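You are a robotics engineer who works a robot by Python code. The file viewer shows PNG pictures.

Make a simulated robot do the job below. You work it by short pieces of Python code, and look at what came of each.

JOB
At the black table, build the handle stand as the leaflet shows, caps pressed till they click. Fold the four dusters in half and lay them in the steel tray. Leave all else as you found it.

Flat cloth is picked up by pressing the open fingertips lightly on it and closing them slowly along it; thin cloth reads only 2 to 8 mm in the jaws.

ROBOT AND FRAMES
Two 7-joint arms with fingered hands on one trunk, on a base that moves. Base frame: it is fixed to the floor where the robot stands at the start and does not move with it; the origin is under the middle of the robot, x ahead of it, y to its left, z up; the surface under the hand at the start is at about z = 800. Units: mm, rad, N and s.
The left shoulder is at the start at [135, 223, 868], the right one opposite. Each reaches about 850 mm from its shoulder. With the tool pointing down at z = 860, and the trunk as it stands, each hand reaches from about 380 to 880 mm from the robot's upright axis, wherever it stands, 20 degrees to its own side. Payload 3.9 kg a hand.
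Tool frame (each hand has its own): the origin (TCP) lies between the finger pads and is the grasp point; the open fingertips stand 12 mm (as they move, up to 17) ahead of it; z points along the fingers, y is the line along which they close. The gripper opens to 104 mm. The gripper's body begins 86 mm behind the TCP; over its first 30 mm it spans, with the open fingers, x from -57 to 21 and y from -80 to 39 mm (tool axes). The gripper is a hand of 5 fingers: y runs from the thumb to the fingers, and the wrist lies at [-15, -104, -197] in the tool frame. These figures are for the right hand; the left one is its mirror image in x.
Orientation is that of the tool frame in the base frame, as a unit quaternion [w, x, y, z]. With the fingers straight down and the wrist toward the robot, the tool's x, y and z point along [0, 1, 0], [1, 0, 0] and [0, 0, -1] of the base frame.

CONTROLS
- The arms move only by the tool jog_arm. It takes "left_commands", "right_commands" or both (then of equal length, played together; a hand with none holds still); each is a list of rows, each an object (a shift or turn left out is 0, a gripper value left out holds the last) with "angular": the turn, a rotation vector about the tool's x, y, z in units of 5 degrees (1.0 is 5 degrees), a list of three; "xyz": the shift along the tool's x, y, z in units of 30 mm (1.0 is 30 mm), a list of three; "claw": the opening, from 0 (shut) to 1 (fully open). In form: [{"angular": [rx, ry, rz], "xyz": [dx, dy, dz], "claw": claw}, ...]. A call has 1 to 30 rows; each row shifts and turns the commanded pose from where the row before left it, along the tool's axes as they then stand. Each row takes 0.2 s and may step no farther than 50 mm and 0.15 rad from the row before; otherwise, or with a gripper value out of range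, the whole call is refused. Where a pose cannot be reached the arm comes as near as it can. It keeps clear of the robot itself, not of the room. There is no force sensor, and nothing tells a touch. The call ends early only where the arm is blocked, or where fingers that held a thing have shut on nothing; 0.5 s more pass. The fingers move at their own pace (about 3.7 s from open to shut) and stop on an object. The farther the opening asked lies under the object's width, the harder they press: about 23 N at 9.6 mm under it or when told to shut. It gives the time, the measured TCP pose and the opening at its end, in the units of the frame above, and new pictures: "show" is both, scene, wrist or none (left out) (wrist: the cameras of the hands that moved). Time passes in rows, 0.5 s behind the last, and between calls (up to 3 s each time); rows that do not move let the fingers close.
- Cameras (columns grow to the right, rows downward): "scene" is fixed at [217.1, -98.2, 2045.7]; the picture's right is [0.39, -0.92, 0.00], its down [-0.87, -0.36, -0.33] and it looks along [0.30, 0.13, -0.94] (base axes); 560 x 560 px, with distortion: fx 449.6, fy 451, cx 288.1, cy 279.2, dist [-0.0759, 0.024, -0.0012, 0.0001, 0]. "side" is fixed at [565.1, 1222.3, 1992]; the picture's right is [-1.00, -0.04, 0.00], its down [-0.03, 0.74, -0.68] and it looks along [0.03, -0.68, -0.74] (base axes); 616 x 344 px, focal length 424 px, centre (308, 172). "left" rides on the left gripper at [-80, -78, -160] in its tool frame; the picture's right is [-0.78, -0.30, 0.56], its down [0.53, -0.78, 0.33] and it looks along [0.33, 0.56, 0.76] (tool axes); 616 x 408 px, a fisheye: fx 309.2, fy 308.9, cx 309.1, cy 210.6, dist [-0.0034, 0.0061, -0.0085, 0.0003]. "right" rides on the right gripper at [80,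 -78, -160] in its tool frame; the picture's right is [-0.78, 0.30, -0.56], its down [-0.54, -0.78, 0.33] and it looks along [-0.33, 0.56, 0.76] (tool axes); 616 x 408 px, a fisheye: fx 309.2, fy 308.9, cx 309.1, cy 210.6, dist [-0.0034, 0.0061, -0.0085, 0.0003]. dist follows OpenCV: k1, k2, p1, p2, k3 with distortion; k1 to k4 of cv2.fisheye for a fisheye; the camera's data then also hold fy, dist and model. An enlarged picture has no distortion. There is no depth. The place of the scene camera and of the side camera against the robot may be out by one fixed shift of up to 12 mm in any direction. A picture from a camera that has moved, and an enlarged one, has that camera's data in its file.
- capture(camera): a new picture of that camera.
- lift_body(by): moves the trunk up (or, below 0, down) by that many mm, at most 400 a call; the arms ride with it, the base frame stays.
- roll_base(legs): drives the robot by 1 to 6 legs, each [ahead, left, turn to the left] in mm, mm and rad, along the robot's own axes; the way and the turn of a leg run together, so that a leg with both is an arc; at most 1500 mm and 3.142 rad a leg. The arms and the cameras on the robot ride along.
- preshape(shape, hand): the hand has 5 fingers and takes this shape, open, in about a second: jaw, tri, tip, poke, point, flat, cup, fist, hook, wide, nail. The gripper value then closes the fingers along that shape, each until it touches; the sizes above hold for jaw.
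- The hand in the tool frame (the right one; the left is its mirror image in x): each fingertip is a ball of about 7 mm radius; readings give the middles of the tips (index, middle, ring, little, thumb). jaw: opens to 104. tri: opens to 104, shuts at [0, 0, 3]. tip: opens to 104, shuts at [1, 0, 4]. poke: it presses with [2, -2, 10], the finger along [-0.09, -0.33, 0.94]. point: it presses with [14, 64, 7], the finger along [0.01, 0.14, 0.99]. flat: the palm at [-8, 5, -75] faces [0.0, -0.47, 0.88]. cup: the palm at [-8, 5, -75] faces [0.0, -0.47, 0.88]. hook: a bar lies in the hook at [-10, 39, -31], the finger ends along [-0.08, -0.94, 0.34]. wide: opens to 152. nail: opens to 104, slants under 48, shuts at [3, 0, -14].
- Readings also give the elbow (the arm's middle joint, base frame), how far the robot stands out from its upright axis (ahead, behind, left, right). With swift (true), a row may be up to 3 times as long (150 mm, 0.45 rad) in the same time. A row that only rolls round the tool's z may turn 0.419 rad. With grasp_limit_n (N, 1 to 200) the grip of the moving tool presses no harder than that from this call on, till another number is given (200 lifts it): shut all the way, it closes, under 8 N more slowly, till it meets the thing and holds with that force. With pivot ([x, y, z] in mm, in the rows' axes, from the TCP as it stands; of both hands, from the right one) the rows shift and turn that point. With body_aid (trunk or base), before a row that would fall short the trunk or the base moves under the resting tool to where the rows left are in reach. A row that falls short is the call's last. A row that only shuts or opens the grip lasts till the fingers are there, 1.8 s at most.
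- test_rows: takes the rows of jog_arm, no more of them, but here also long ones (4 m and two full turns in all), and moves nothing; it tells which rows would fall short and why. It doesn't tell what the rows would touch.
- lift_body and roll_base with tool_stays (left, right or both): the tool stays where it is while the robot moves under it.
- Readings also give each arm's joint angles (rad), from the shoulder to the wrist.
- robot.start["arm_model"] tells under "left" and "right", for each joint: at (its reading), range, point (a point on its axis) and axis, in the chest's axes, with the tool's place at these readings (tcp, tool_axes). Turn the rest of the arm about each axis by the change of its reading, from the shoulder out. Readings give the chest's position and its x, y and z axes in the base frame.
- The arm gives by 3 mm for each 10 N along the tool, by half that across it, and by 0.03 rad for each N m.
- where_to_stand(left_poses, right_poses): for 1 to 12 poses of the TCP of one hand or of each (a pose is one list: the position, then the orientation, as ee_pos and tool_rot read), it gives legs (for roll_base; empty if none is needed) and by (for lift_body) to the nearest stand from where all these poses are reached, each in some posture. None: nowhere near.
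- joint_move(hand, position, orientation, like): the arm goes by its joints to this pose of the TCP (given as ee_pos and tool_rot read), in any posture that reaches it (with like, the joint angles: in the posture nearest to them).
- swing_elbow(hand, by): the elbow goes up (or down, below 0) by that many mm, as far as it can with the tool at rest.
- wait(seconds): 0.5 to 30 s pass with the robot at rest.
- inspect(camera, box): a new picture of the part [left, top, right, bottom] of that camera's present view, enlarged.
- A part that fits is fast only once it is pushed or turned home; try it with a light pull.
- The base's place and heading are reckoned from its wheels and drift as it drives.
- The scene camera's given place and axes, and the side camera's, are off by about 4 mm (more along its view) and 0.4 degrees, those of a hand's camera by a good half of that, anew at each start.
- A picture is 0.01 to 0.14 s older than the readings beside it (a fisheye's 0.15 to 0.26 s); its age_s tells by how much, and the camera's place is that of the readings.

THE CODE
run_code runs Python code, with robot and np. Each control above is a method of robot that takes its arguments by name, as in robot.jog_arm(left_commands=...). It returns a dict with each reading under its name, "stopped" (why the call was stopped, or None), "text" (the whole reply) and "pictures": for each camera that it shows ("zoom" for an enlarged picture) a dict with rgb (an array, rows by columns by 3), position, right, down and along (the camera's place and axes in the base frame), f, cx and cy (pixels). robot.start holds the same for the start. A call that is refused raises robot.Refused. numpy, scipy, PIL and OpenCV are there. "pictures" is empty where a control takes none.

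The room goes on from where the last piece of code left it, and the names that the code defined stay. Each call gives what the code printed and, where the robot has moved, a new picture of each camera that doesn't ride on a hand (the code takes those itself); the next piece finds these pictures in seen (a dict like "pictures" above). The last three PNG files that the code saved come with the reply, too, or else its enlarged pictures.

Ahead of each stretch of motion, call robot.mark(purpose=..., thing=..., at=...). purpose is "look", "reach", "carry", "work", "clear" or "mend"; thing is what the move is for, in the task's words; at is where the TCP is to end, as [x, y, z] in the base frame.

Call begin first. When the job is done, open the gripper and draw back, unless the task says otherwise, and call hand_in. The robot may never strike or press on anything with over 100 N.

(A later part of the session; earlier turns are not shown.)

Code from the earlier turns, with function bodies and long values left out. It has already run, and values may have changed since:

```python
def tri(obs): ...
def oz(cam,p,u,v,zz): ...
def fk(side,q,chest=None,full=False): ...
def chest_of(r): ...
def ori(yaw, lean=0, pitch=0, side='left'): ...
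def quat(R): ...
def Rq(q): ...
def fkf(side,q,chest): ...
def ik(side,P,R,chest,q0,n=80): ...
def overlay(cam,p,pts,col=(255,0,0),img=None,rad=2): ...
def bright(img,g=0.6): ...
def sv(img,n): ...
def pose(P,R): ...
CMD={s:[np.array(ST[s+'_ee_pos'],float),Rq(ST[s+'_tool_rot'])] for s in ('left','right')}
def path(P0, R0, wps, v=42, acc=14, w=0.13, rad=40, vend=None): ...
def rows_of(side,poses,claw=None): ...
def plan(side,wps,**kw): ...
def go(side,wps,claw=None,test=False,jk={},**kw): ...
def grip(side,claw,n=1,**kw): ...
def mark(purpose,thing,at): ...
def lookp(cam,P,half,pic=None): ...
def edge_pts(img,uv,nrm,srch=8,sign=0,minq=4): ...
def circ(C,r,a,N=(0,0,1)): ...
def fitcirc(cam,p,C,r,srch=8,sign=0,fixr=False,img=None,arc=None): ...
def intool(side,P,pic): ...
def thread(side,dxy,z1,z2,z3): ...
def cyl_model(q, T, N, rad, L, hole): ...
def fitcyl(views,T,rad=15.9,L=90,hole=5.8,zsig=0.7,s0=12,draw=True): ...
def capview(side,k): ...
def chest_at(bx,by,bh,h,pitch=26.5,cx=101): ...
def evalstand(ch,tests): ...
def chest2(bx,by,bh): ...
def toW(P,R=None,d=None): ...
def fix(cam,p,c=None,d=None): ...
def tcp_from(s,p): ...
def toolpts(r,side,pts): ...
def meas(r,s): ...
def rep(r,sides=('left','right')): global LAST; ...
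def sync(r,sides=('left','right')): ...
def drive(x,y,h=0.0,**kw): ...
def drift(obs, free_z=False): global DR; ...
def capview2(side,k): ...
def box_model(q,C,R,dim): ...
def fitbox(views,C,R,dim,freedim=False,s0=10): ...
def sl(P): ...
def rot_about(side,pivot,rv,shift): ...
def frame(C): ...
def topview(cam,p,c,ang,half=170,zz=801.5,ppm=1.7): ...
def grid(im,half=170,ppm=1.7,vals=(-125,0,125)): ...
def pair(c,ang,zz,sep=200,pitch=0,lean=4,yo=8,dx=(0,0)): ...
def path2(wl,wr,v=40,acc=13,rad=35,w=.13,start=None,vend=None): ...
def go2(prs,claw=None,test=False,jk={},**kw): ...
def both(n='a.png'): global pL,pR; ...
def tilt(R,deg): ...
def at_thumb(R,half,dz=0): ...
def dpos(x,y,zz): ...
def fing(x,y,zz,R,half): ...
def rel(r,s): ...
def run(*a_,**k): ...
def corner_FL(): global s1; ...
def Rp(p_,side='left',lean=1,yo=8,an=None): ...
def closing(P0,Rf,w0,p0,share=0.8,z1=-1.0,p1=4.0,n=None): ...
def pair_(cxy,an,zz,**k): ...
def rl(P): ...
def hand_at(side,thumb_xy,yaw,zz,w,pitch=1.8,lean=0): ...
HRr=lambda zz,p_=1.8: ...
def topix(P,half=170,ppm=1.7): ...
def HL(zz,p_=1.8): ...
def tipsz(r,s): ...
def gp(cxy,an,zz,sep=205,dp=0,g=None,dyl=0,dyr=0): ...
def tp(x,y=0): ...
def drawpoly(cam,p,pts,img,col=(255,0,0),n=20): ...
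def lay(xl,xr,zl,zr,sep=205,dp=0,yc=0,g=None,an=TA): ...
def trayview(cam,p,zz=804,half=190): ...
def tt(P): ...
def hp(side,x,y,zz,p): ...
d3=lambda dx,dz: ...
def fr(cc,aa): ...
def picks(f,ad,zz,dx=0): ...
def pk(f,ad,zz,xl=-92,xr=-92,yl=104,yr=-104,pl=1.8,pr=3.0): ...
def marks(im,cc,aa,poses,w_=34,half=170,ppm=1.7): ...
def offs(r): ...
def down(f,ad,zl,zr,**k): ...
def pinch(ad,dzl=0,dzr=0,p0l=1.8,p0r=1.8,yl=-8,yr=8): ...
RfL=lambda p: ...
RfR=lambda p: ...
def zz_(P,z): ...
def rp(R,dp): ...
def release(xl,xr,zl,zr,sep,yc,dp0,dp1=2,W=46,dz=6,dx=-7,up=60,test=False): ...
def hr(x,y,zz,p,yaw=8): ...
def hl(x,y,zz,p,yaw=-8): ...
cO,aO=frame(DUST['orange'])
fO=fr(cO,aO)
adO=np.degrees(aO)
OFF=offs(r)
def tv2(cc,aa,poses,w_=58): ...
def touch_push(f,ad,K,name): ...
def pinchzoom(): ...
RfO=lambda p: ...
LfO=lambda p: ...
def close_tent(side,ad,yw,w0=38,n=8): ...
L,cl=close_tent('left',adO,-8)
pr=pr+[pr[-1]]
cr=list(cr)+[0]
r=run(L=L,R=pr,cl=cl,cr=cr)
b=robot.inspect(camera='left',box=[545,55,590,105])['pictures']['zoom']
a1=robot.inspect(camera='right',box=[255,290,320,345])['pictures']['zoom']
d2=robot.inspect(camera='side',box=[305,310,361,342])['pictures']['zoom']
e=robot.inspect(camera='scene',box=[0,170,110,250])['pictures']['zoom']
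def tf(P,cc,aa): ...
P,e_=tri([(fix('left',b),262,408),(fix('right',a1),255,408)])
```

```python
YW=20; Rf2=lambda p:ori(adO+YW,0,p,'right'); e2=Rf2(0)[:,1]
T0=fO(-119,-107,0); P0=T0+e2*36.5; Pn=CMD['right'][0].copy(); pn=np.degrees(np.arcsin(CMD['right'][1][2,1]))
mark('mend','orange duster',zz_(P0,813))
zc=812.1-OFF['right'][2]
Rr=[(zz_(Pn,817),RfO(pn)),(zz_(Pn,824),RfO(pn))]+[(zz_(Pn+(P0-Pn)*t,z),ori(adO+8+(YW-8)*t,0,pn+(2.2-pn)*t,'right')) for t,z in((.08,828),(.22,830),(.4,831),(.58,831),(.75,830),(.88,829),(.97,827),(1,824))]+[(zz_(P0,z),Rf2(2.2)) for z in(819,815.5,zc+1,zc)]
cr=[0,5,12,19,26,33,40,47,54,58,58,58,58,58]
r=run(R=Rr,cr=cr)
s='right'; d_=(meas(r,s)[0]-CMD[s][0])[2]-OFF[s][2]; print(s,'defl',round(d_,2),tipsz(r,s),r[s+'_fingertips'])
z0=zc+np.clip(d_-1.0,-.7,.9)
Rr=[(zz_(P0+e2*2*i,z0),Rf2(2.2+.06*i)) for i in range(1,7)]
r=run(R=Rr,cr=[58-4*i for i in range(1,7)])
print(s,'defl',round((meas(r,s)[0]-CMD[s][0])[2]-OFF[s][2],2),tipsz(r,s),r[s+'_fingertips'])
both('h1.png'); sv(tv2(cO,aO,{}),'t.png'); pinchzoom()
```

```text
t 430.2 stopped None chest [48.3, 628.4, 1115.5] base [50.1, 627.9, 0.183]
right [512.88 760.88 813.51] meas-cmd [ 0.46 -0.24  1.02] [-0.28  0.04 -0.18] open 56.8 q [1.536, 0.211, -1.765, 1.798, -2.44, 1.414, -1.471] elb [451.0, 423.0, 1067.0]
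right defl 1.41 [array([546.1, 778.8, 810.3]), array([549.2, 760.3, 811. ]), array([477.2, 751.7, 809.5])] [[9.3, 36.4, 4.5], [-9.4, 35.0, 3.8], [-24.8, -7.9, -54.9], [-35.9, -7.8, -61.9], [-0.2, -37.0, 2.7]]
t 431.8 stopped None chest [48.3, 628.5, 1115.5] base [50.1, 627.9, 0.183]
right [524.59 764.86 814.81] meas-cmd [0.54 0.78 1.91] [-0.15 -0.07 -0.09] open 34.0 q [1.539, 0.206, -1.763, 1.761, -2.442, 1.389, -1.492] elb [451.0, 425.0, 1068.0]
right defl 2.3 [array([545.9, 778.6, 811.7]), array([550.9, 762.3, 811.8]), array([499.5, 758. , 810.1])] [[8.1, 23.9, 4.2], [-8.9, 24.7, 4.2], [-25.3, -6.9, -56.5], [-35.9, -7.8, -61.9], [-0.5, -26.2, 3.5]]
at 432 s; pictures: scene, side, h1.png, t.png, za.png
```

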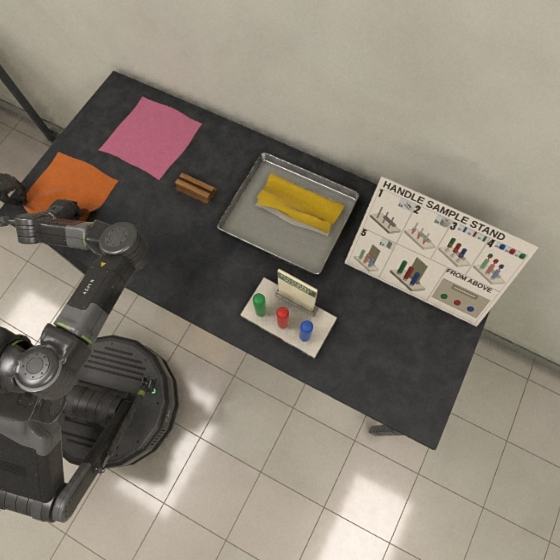

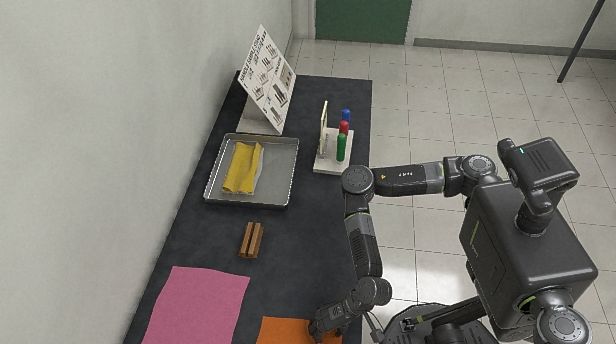

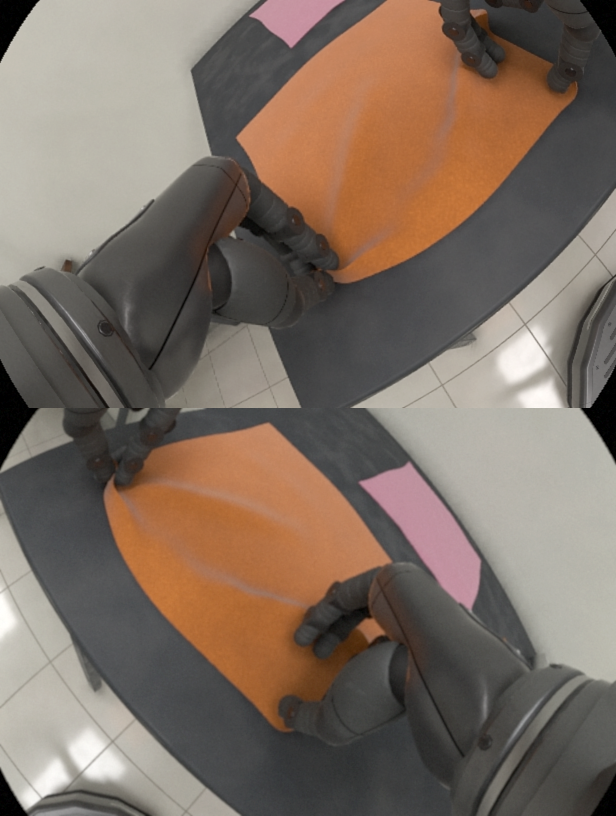

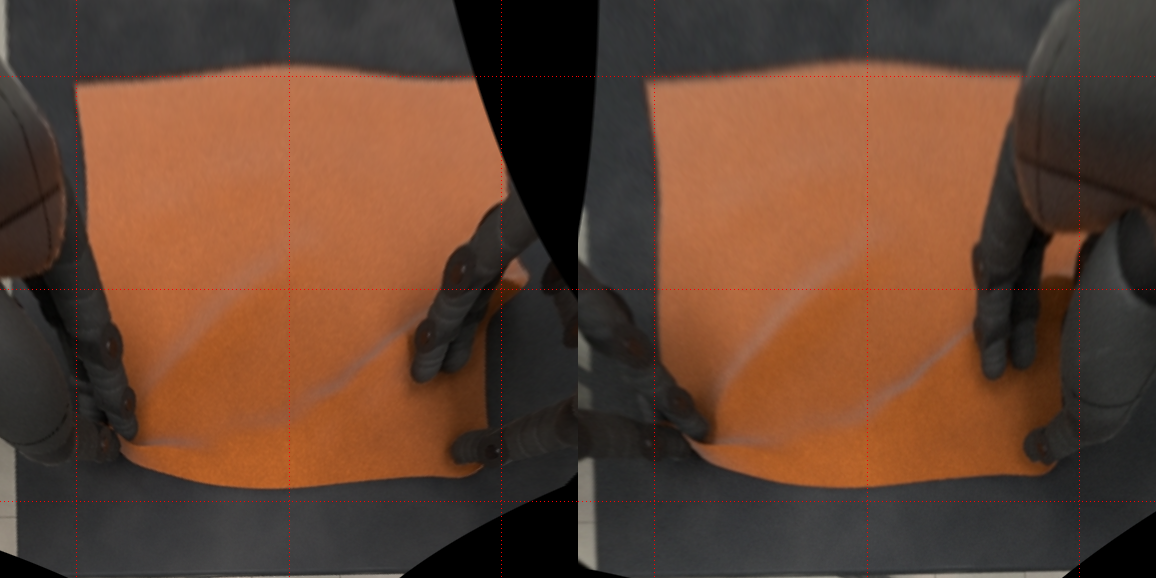

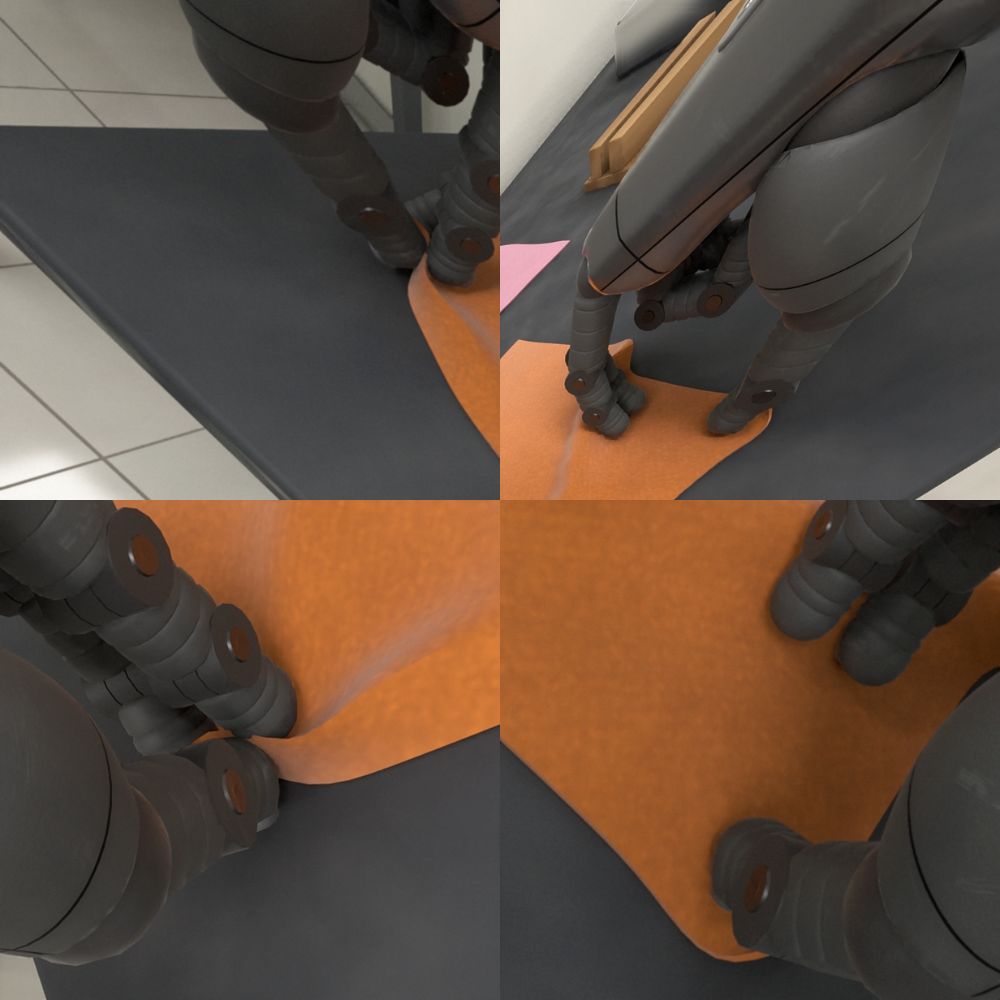

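```python
P0=CMD['right'][0].copy(); z0=P0[2]
Rr=[(zz_(P0,z0-.1),Rf2(1.7)),(zz_(P0,z0-.3),Rf2(1.0))]+[(zz_(P0+e2*.4*i,z0-.3-.08*i),Rf2(1.0+.08*i)) for i in range(1,7)]
cr=[34,34]+[34-3.2*i for i in range(1,7)]
r=run(R=Rr,cr=cr,grasp_limit_n=5)
r=robot.wait(seconds=0.5)
print(s,r['right_opening'],'defl',round((meas(r,s)[0]-CMD[s][0])[2]-OFF[s][2],2),tipsz(r,s),r[s+'_fingertips'])
both('h1.png'); sv(tv2(cO,aO,{}),'t.png'); pinchzoom()
```

```text
t 433.8 stopped None chest [48.1, 628.3, 1115.2] base [50.1, 627.9, 0.183]
right [526.79 764.46 813.31] meas-cmd [ 0.41 -0.22  1.19] [-0.2   0.15 -0.18] open 20.8 q [1.525, 0.206, -1.74, 1.737, -2.421, 1.389, -1.529] elb [451.0, 425.0, 1064.0]
right 17.2 defl 1.88 [array([538.7, 776. , 809.8]), array([542.8, 759.1, 810.8]), array([512. , 760.5, 810.6])] [[8.1, 14.5, 4.1], [-9.3, 14.4, 3.2], [-25.0, -6.8, -55.3], [-37.6, -8.2, -61.9], [-0.4, -15.1, 2.7]]
at 434 s; pictures: scene, side, h1.png, t.png, za.png
```

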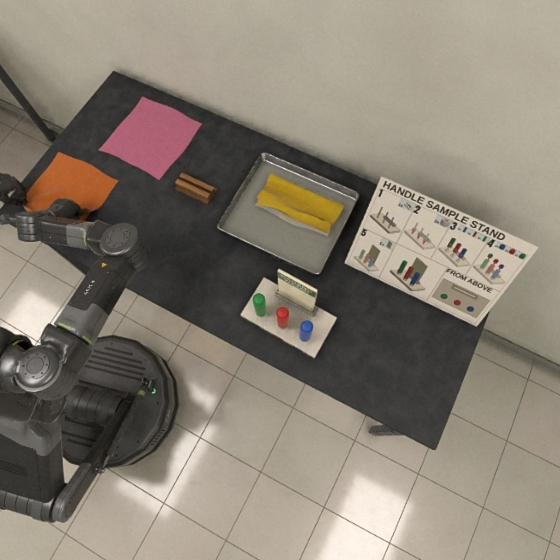

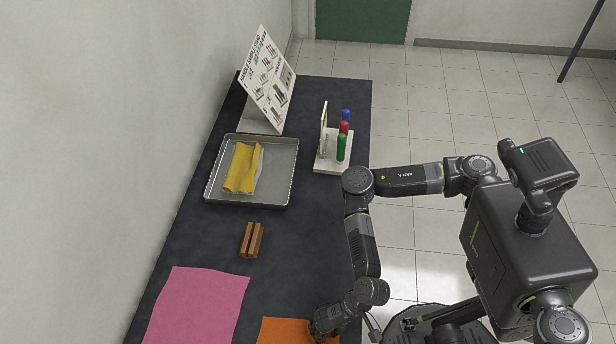

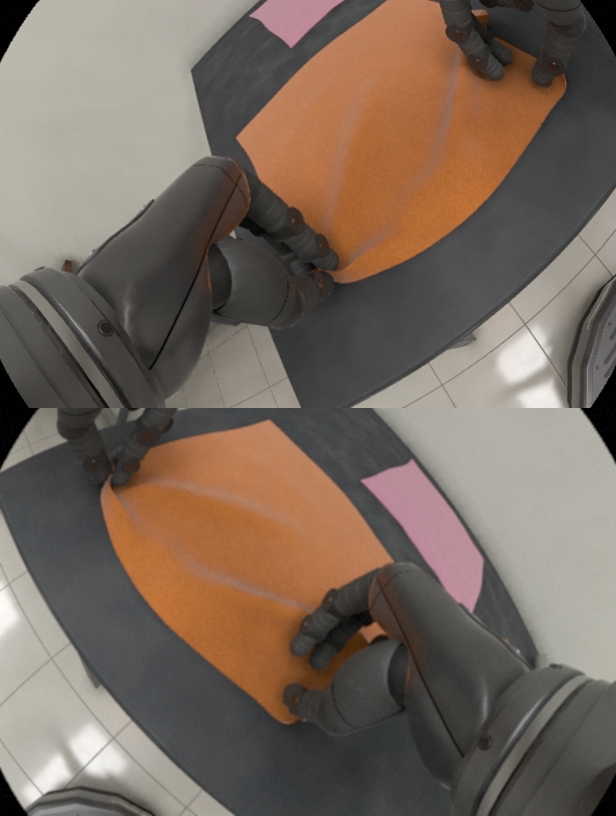

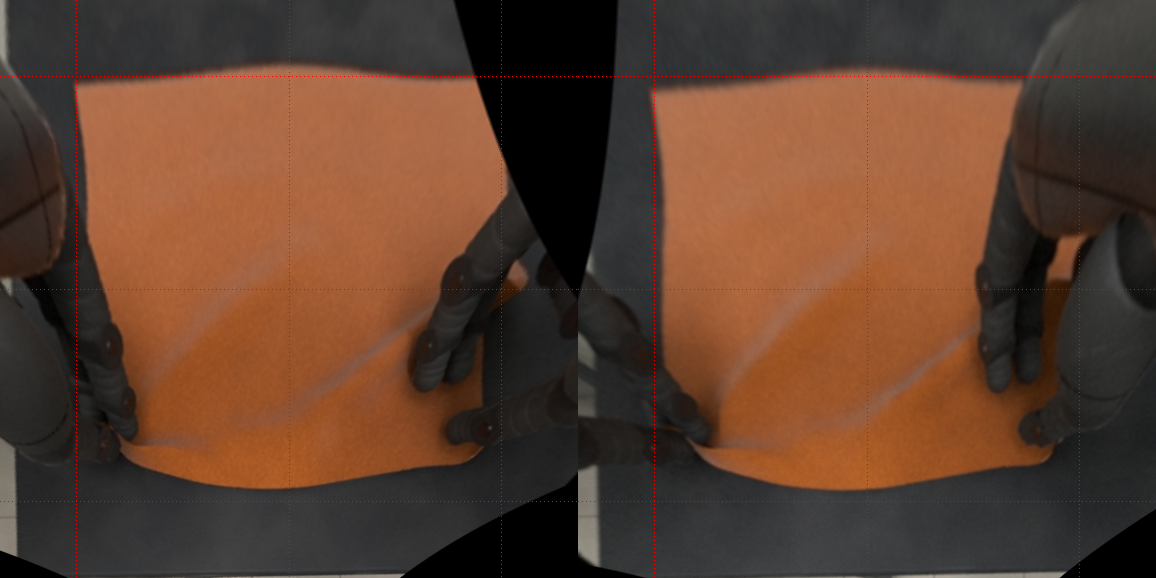

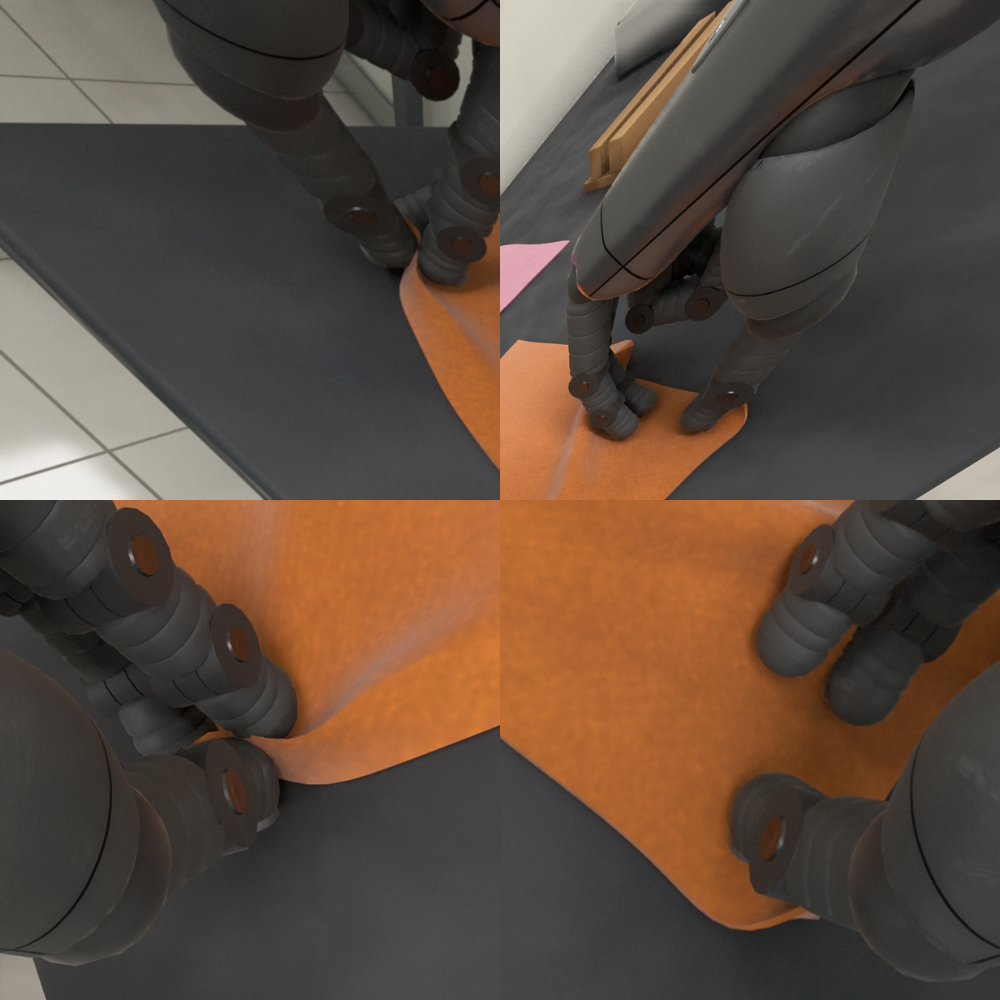

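```python
YW=12; Rf2=lambda p:ori(adO+YW,0,p,'right'); e2=Rf2(0)[:,1]
T0=fO(-126,-90,0); P0=T0+e2*36.5; Pn=CMD['right'][0].copy(); pn=np.degrees(np.arcsin(CMD['right'][1][2,1]))
mark('mend','orange duster',zz_(P0,813))
Rr=[(zz_(Pn,817),ori(adO+20,0,pn,'right')),(zz_(Pn,824),ori(adO+20,0,pn,'right'))]+[(zz_(Pn+(P0-Pn)*t,z),ori(adO+20+(YW-20)*t,0,pn+(2.3-pn)*t,'right')) for t,z in((.1,829),(.3,831),(.55,831),(.78,830),(.93,827),(1,823))]
cr=[15,15,23,31,39,47,54,58]
r=run(R=Rr,cr=cr,grasp_limit_n=200)
r=robot.wait(seconds=0.5); OFF['right']=offs(r)['right']; print(OFF,r['right_fingertips'])
both('h1.png'); sv(tv2(cO,aO,{'right':meas(r,'right')}),'t.png')
```

```text
t 434.8 stopped stopped in row 1 (right hand): the held thing left the tool; the commanded pose is now the measured one chest [48.8, 628.5, 1115.1] base [50.1, 627.9, 0.183]
right [526.79 764.16 814.81] meas-cmd [18.73 -9.56 -8.19] [-0.5   0.96  7.89] open 14.5 q [1.529, 0.208, -1.738, 1.742, -2.417, 1.393, -1.529] elb [451.0, 424.0, 1065.0]
{'left': array([ 0.73, -0.12,  0.51]), 'right': array([-0.3,  0. ,  0.5])} [[7.4, 14.4, 3.0], [-8.9, 15.2, 4.2], [-25.8, -6.7, -55.2], [-35.8, -6.8, -62.6], [-0.2, -15.0, 2.5]]
at 435 s; pictures: scene, side, h1.png, t.png
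```

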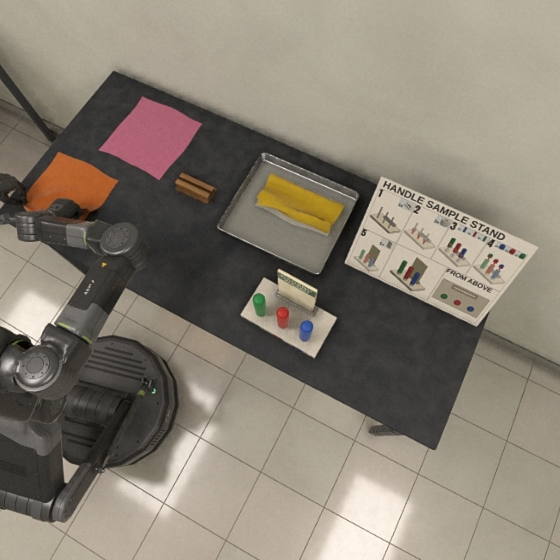

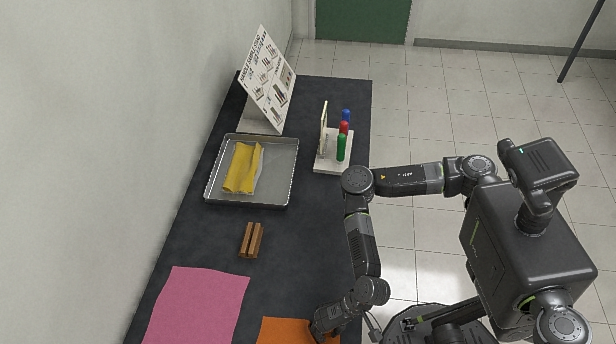

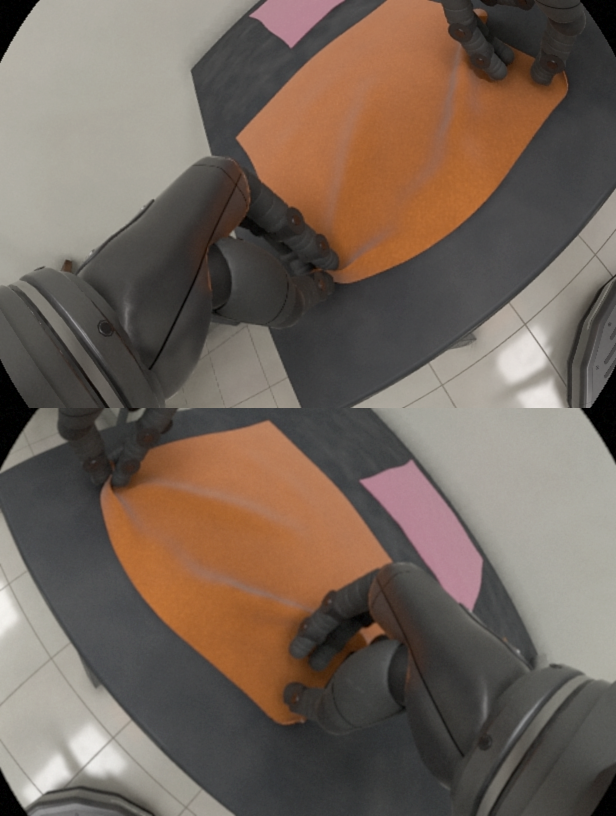

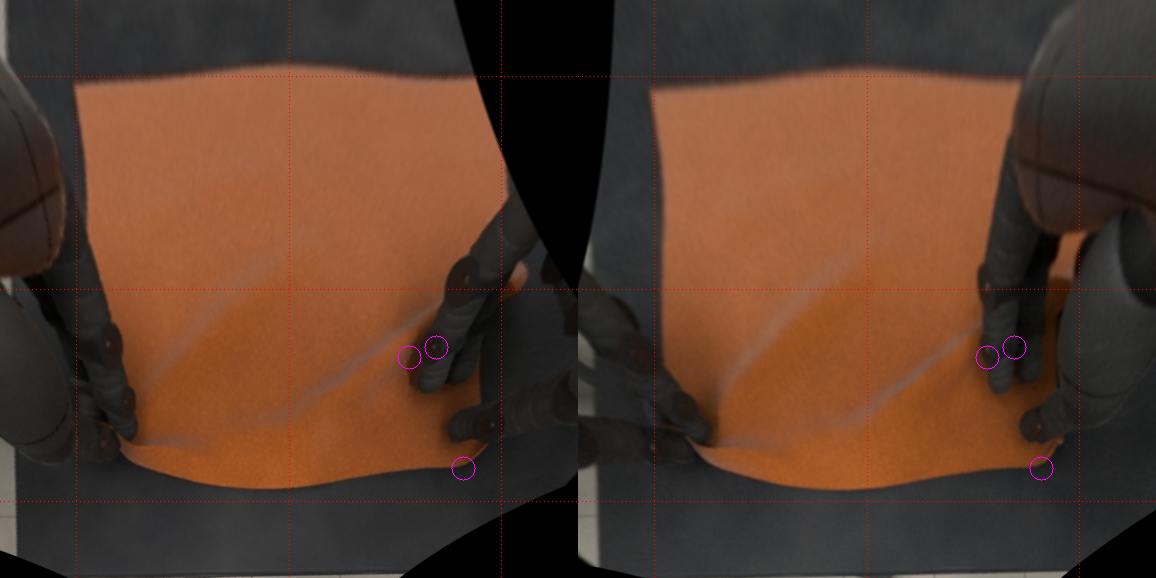

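```python
Pn=CMD['right'][0].copy(); print(Pn, CMD['left'][0]-meas(r,'left')[0])
Rr=[(zz_(Pn,821),ori(adO+20,0,pn,'right'))]+[(zz_(Pn+(P0-Pn)*t,z),ori(adO+20+(YW-20)*t,0,pn+(2.3-pn)*t,'right')) for t,z in((.1,827),(.3,830),(.55,831),(.78,830),(.93,827),(1,823))]
cr=[18,25,32,39,47,54,58]
r=run(R=Rr,cr=cr,grasp_limit_n=200)
r=robot.wait(seconds=0.5); OFF['right']=offs(r)['right']; print(OFF,r['right_fingertips'])
both('h1.png'); sv(tv2(cO,aO,{'right':meas(r,'right')}),'t.png')
```

```text
[526.79 764.16 814.81] [ 0.3 -0.1 -0.4]
t 437.2 stopped None chest [48.5, 628.6, 1115.2] base [50.1, 627.9, 0.183]
right [507.3  773.79 823.21] meas-cmd [-0.75  0.07  0.21] [0.18 0.2  0.25] open 54.8 q [1.525, 0.134, -1.726, 1.756, -2.419, 1.541, -1.37] elb [449.0, 448.0, 1064.0]
{'left': array([ 0.73, -0.12,  0.51]), 'right': array([-0.75,  0.07,  0.31])} [[8.4, 36.2, 3.6], [-8.7, 36.4, 4.0], [-25.8, -6.7, -55.2], [-35.8, -6.8, -62.6], [0.3, -35.5, 2.5]]
at 438 s; pictures: scene, side, h1.png, t.png
```

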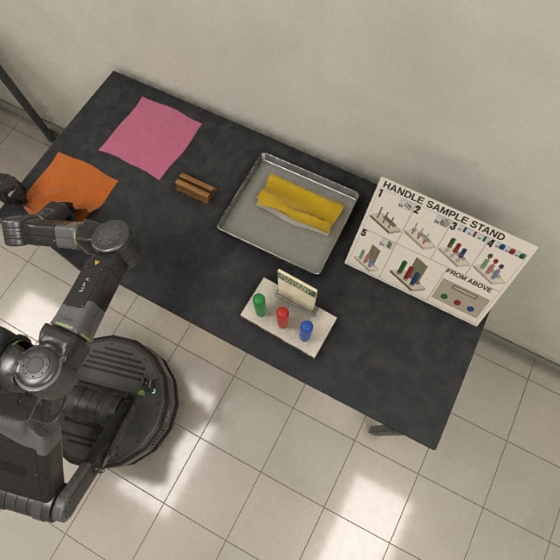

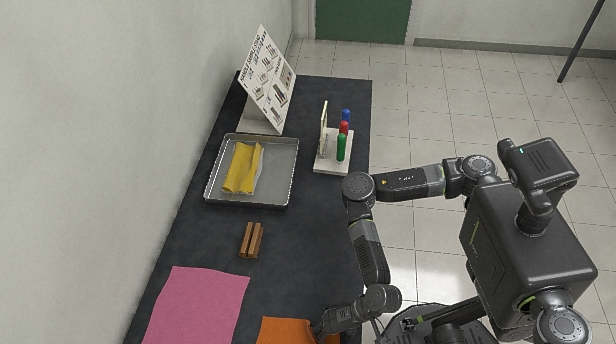

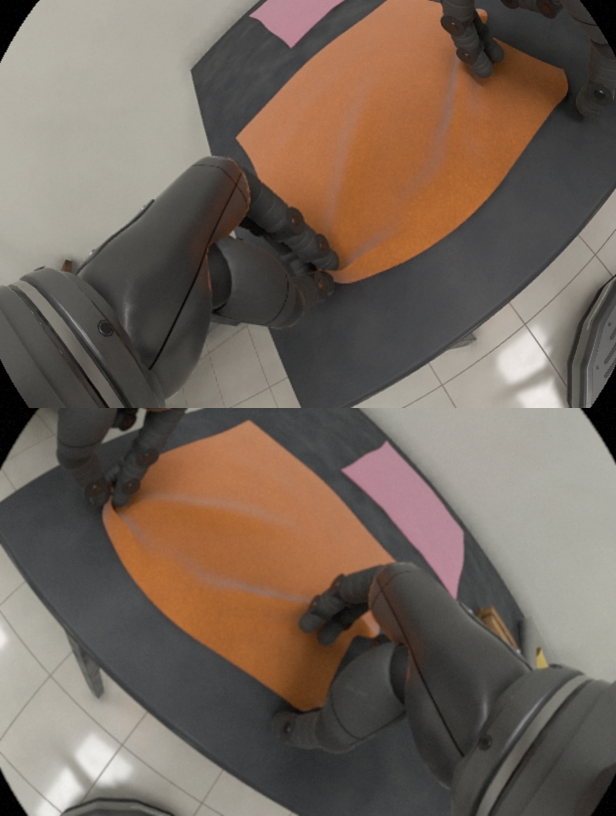

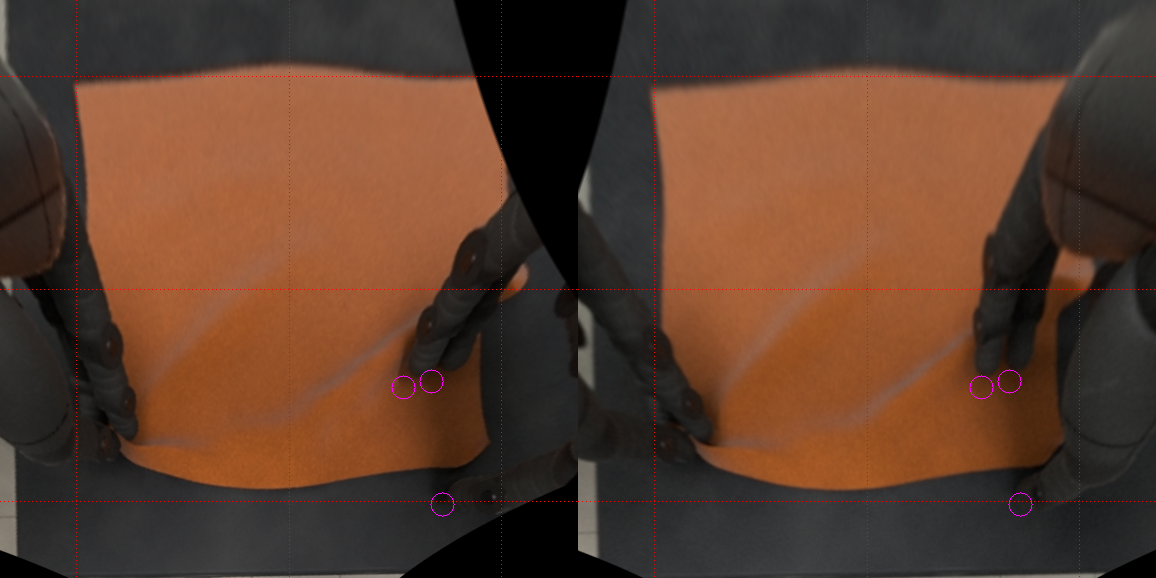

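```python
YW=7; Rf2=lambda p:ori(adO+YW,0,p,'right'); e2=Rf2(0)[:,1]
T0=fO(-114,-89,0); P0=T0+e2*36; Pn=CMD['right'][0].copy()
zc=812.2-OFF['right'][2]
Rr=[(zz_(Pn+(P0-Pn)*.5,822),ori(adO+9.5,0,2.3,'right'))]+[(zz_(P0,z),Rf2(2.4)) for z in(819.5,815.5,zc+1,zc)]
r=run(R=Rr,cr=58)
s='right'; d_=(meas(r,s)[0]-CMD[s][0])[2]-OFF[s][2]; print(s,'defl',round(d_,2),tipsz(r,s),r[s+'_fingertips'])
z0=zc+np.clip(d_-1.1,-.7,.9)
Rr=[(zz_(P0+e2*2*i,z0),Rf2(2.4)) for i in range(1,7)]
r=run(R=Rr,cr=[56-4*i for i in range(1,7)])
print(s,'defl',round((meas(r,s)[0]-CMD[s][0])[2]-OFF[s][2],2),tipsz(r,s),r[s+'_fingertips'])
both('h1.png'); sv(tv2(cO,aO,{}),'t.png'); pinchzoom()
```

```text
t 439.2 stopped None chest [48.3, 628.4, 1115.2] base [50.1, 627.9, 0.183]
right [519.2  770.87 813.81] meas-cmd [-0.61  0.54  1.92] [ 0.22  0.21 -0.18] open 57.1 q [1.506, 0.115, -1.73, 1.693, -2.421, 1.567, -1.321] elb [447.0, 454.0, 1058.0]
right defl 1.61 [array([555.3, 780. , 811.6]), array([555.9, 762.9, 811.2]), array([482.7, 769.1, 809. ])] [[8.4, 36.2, 3.6], [-8.7, 36.4, 4.0], [-25.8, -6.7, -55.2], [-35.8, -6.8, -62.6], [-1.1, -36.7, 3.4]]
t 440.8 stopped None chest [48.6, 628.6, 1115.2] base [50.1, 627.9, 0.183]
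right [531.6  770.15 813.41] meas-cmd [-0.21 -0.46  1.01] [ 0.22  0.05 -0.18] open 31.4 q [1.511, 0.122, -1.73, 1.662, -2.419, 1.539, -1.346] elb [448.0, 452.0, 1059.0]
right defl 0.7 [array([553.9, 779.2, 810.6]), array([554.4, 762.1, 810.7]), array([509.5, 770.6, 810.2])] [[8.6, 22.3, 3.8], [-8.5, 22.5, 3.6], [-25.7, -6.9, -57.0], [-35.8, -6.8, -62.6], [0.9, -22.2, 2.3]]
at 441 s; pictures: scene, side, h1.png, t.png, za.png
```

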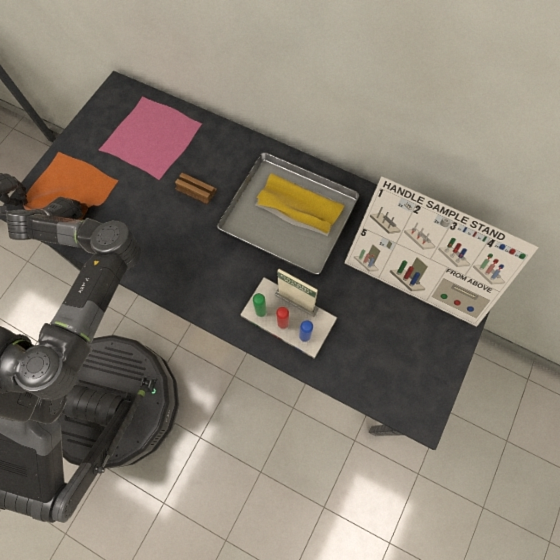

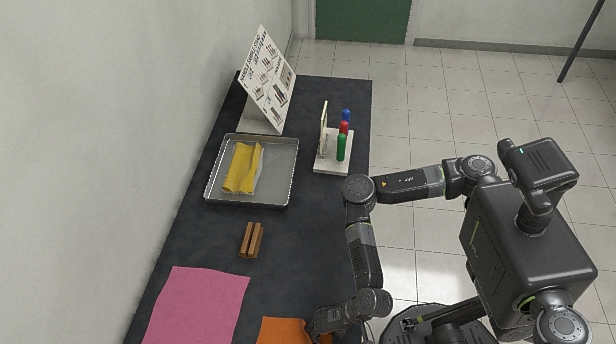

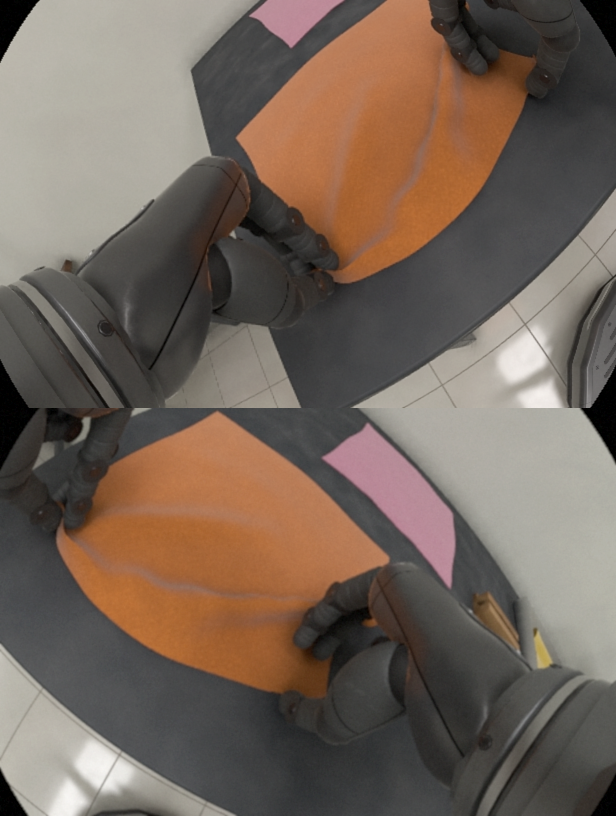

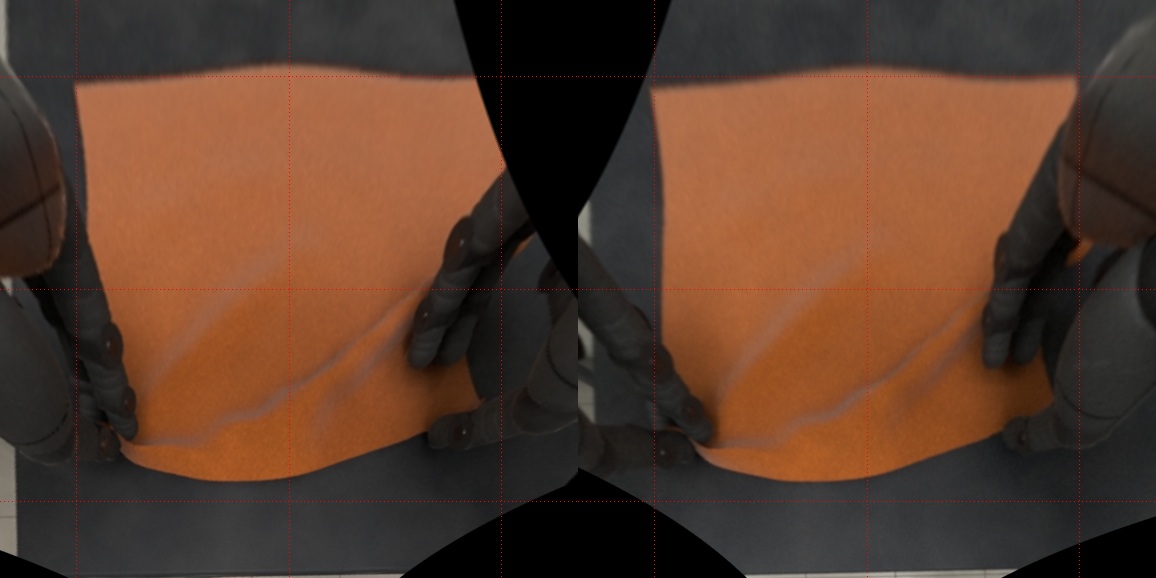

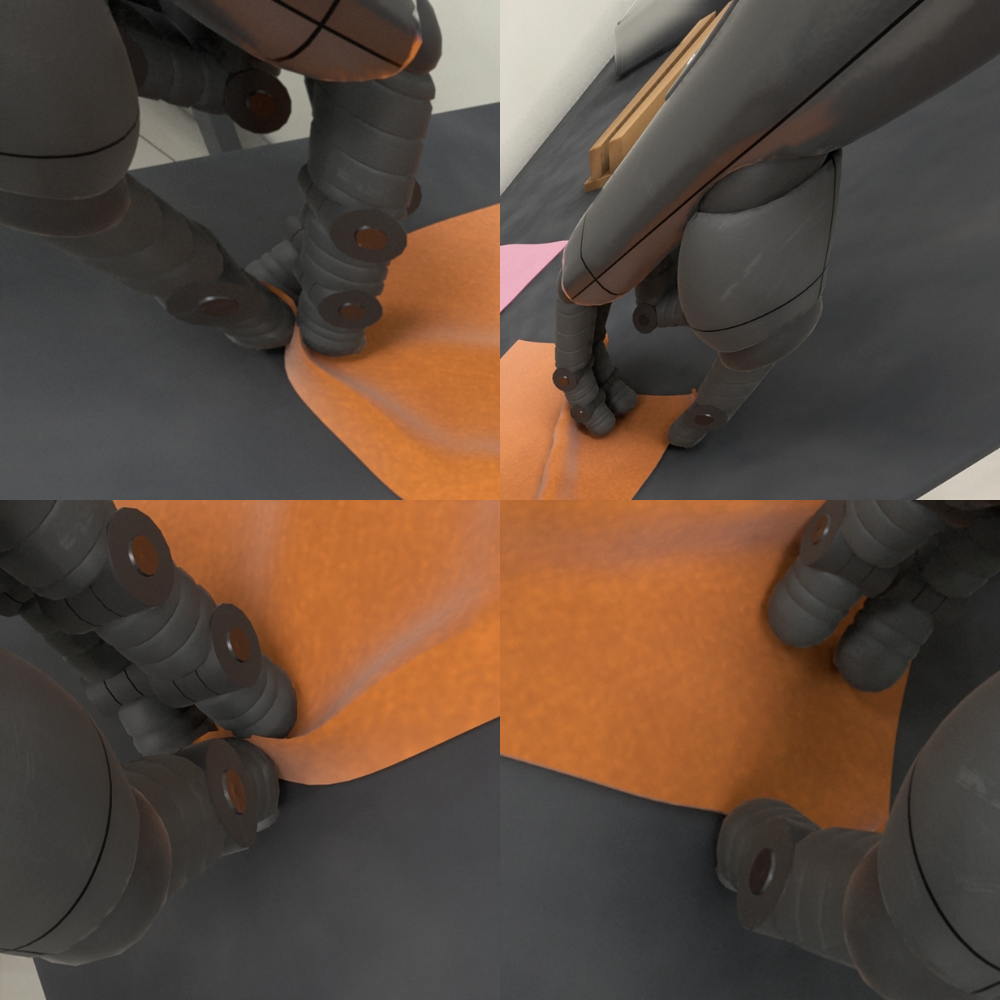

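```python
P0=CMD['right'][0].copy(); z0=P0[2]
Rr=[(zz_(P0+e2*2,z0),Rf2(2.4)),(zz_(P0+e2*4,z0),Rf2(2.2)),(zz_(P0+e2*4,z0-.5),Rf2(1.8)),(zz_(P0+e2*4,z0-.9),Rf2(1.5))]
r=run(R=Rr,cr=[36,40,40,40])
print(s,r['right_opening'],'defl',round((meas(r,s)[0]-CMD[s][0])[2]-OFF[s][2],2),tipsz(r,s))
Rr=[(zz_(P0+e2*(4+.85*i),z0-.9),Rf2(1.5+.04*i)) for i in range(1,10)]
r=run(R=Rr,cr=[40-3.4*((i+1)//2) for i in range(1,10)],grasp_limit_n=5)
print(s,r['right_opening'],'defl',round((meas(r,s)[0]-CMD[s][0])[2]-OFF[s][2],2),tipsz(r,s),r[s+'_fingertips'])
both('h1.png'); sv(tv2(cO,aO,{}),'t.png'); pinchzoom()
```

```text
t 442.1 stopped None chest [48.4, 628.6, 1115.2] base [50.1, 627.9, 0.183]
right [535.9  770.54 813.31] meas-cmd [ 0.09 -0.15  1.81] [-0.01 -0.12 -0.26] open 42.2 q [1.513, 0.119, -1.724, 1.639, -2.403, 1.527, -1.367] elb [448.0, 453.0, 1060.0]
right 42.2 defl 1.5 [array([562.6, 779.4, 810.2]), array([563. , 761.9, 810.5]), array([505.3, 770.3, 809.1])]
t 444.4 stopped None chest [47.9, 628.6, 1115.2] base [50.1, 627.9, 0.183]
right [541.2  770.73 813.01] meas-cmd [-2.25 -0.14  1.51] [-0.03  0.4  -0.1 ] open 19.8 q [1.513, 0.122, -1.724, 1.621, -2.4, 1.511, -1.382] elb [448.0, 452.0, 1060.0]
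right 19.8 defl 1.2 [array([557.5, 780.1, 809.6]), array([556.6, 762.3, 809.8]), array([523.7, 770.4, 810.1])] [[9.0, 16.4, 3.8], [-8.8, 15.1, 3.6], [-25.1, -5.7, -61.0], [-36.0, -7.0, -66.7], [0.0, -17.6, 2.5]]
at 445 s; pictures: scene, side, h1.png, t.png, za.png
```

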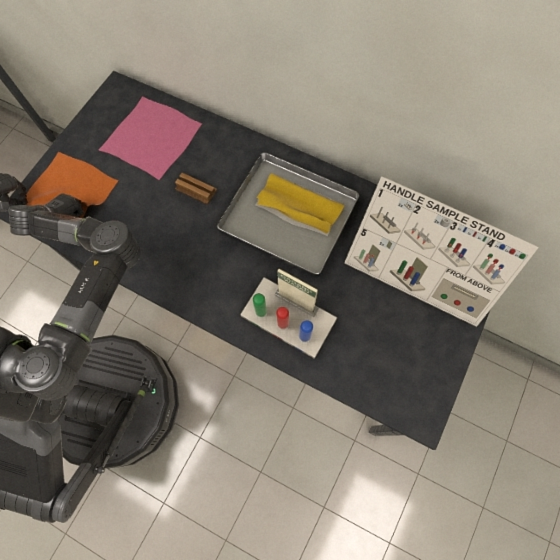

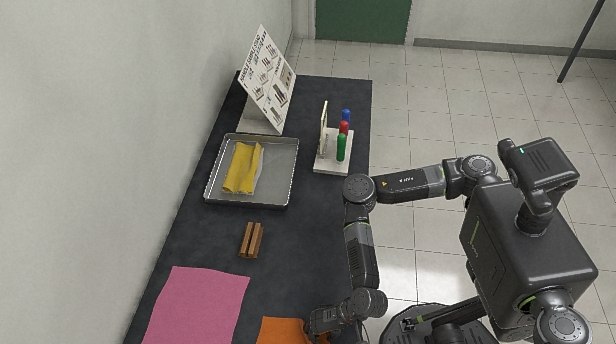

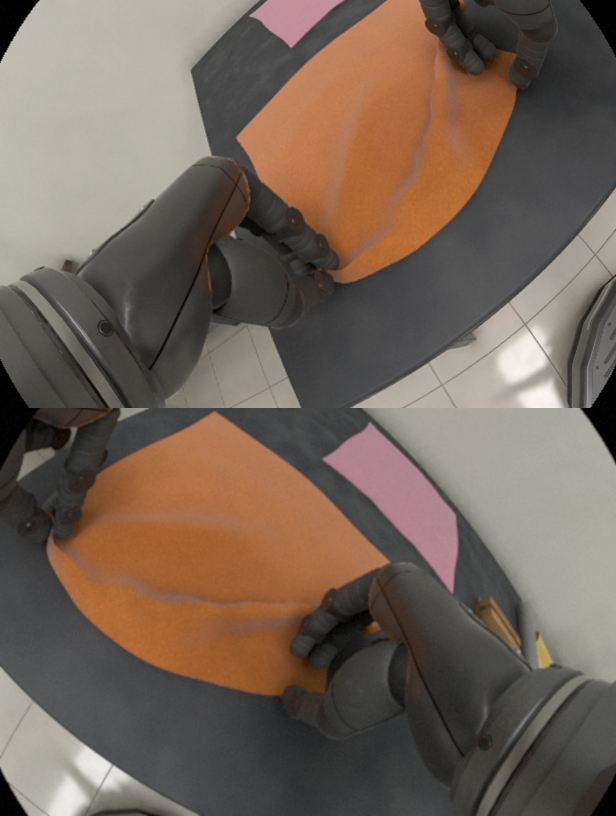

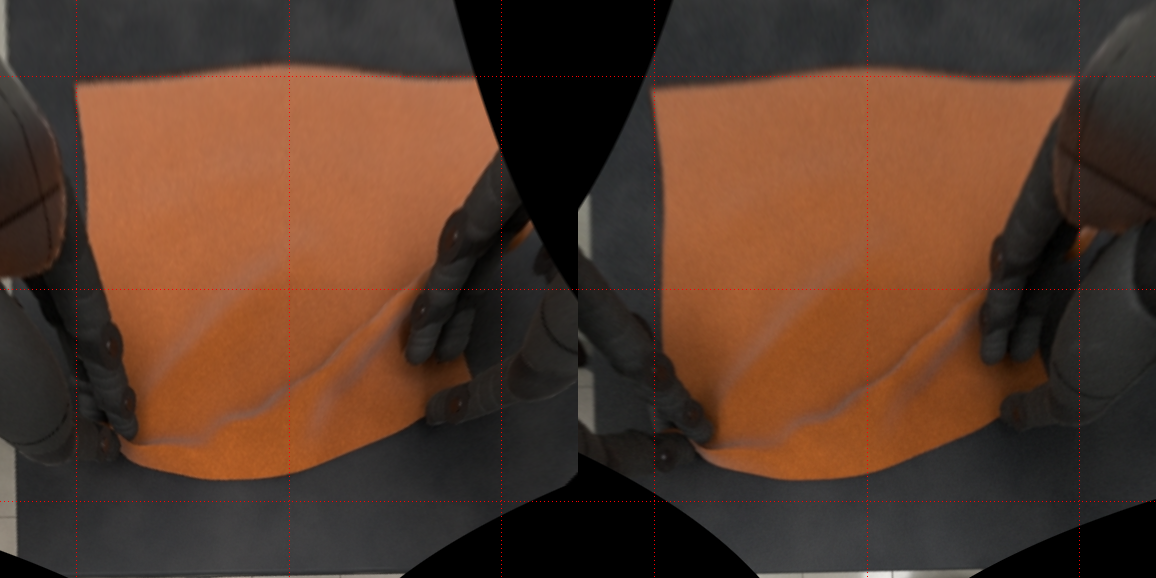

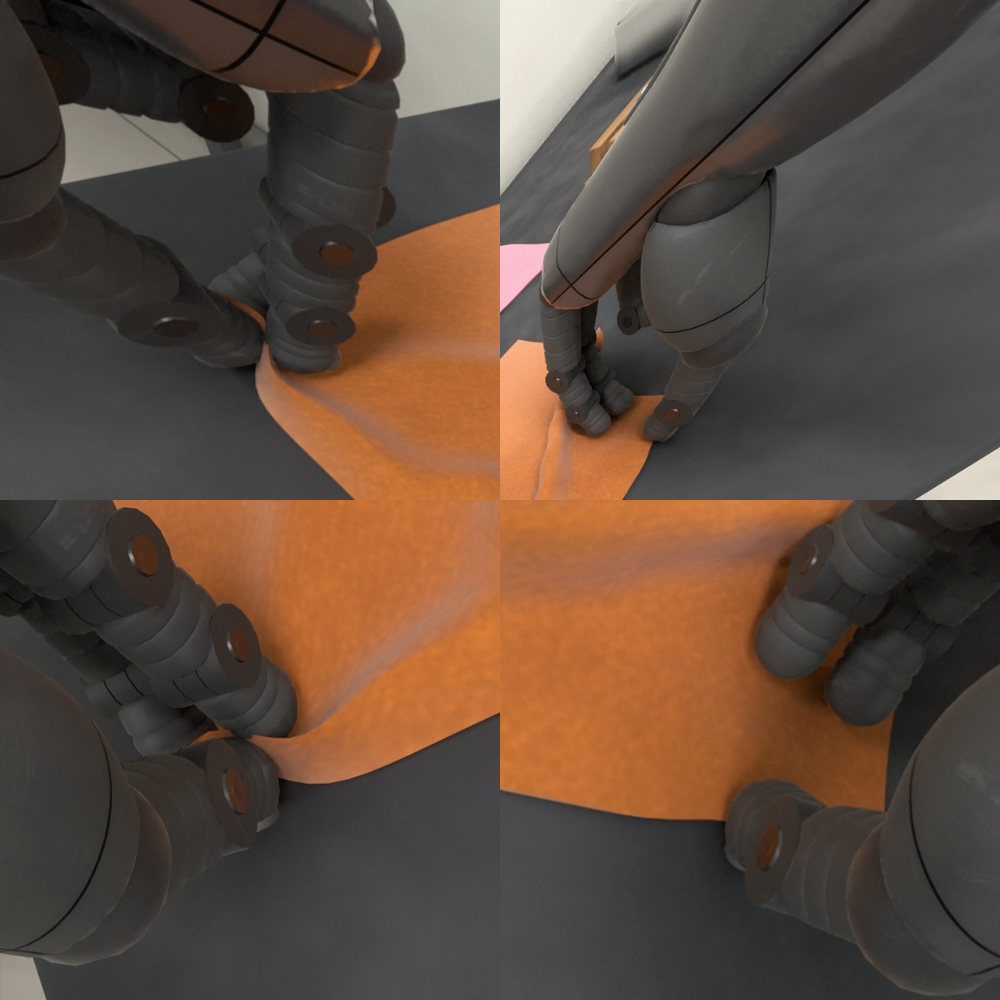

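```python
P0=CMD['right'][0].copy(); z0=P0[2]
Rr=[(zz_(P0+e2*(.25*i),z0-.04*i),Rf2(1.86+.1*i)) for i in range(1,13)]
cr=[max(0,22-4*((i+1)//2)) for i in range(1,13)]
r=run(R=Rr,cr=cr,grasp_limit_n=5)
print(s,r['right_opening'],'defl',round((meas(r,s)[0]-CMD[s][0])[2]-OFF[s][2],2),tipsz(r,s),r[s+'_fingertips'])
both('h1.png'); sv(tv2(cO,aO,{}),'t.png')
b=robot.inspect(camera='left',box=[420,0,560,120])['pictures']['zoom']
a1=robot.inspect(camera='right',box=[240,200,360,320])['pictures']['zoom']
sv(np.hstack([bright(b['rgb'],.9),bright(a1['rgb'],.9)]),'za.png')
```

```text
t 447.4 stopped None chest [48.2, 628.6, 1115.2] base [50.1, 627.9, 0.183]
right [544.6  770.63 812.41] meas-cmd [-1.85 -0.31  1.39] [-0.12  0.06 -0.1 ] open 11.2 q [1.515, 0.119, -1.737, 1.621, -2.426, 1.513, -1.37] elb [448.0, 453.0, 1060.0]
right 11.2 defl 1.08 [array([555.2, 779.8, 810. ]), array([555.1, 763. , 810. ]), array([535.1, 770.7, 809.8])] [[9.0, 10.6, 3.0], [-7.8, 10.2, 3.0], [-25.8, -4.9, -64.2], [-37.1, -6.0, -68.7], [0.3, -9.6, 2.1]]
at 448 s; pictures: scene, side, h1.png, t.png, za.png
```

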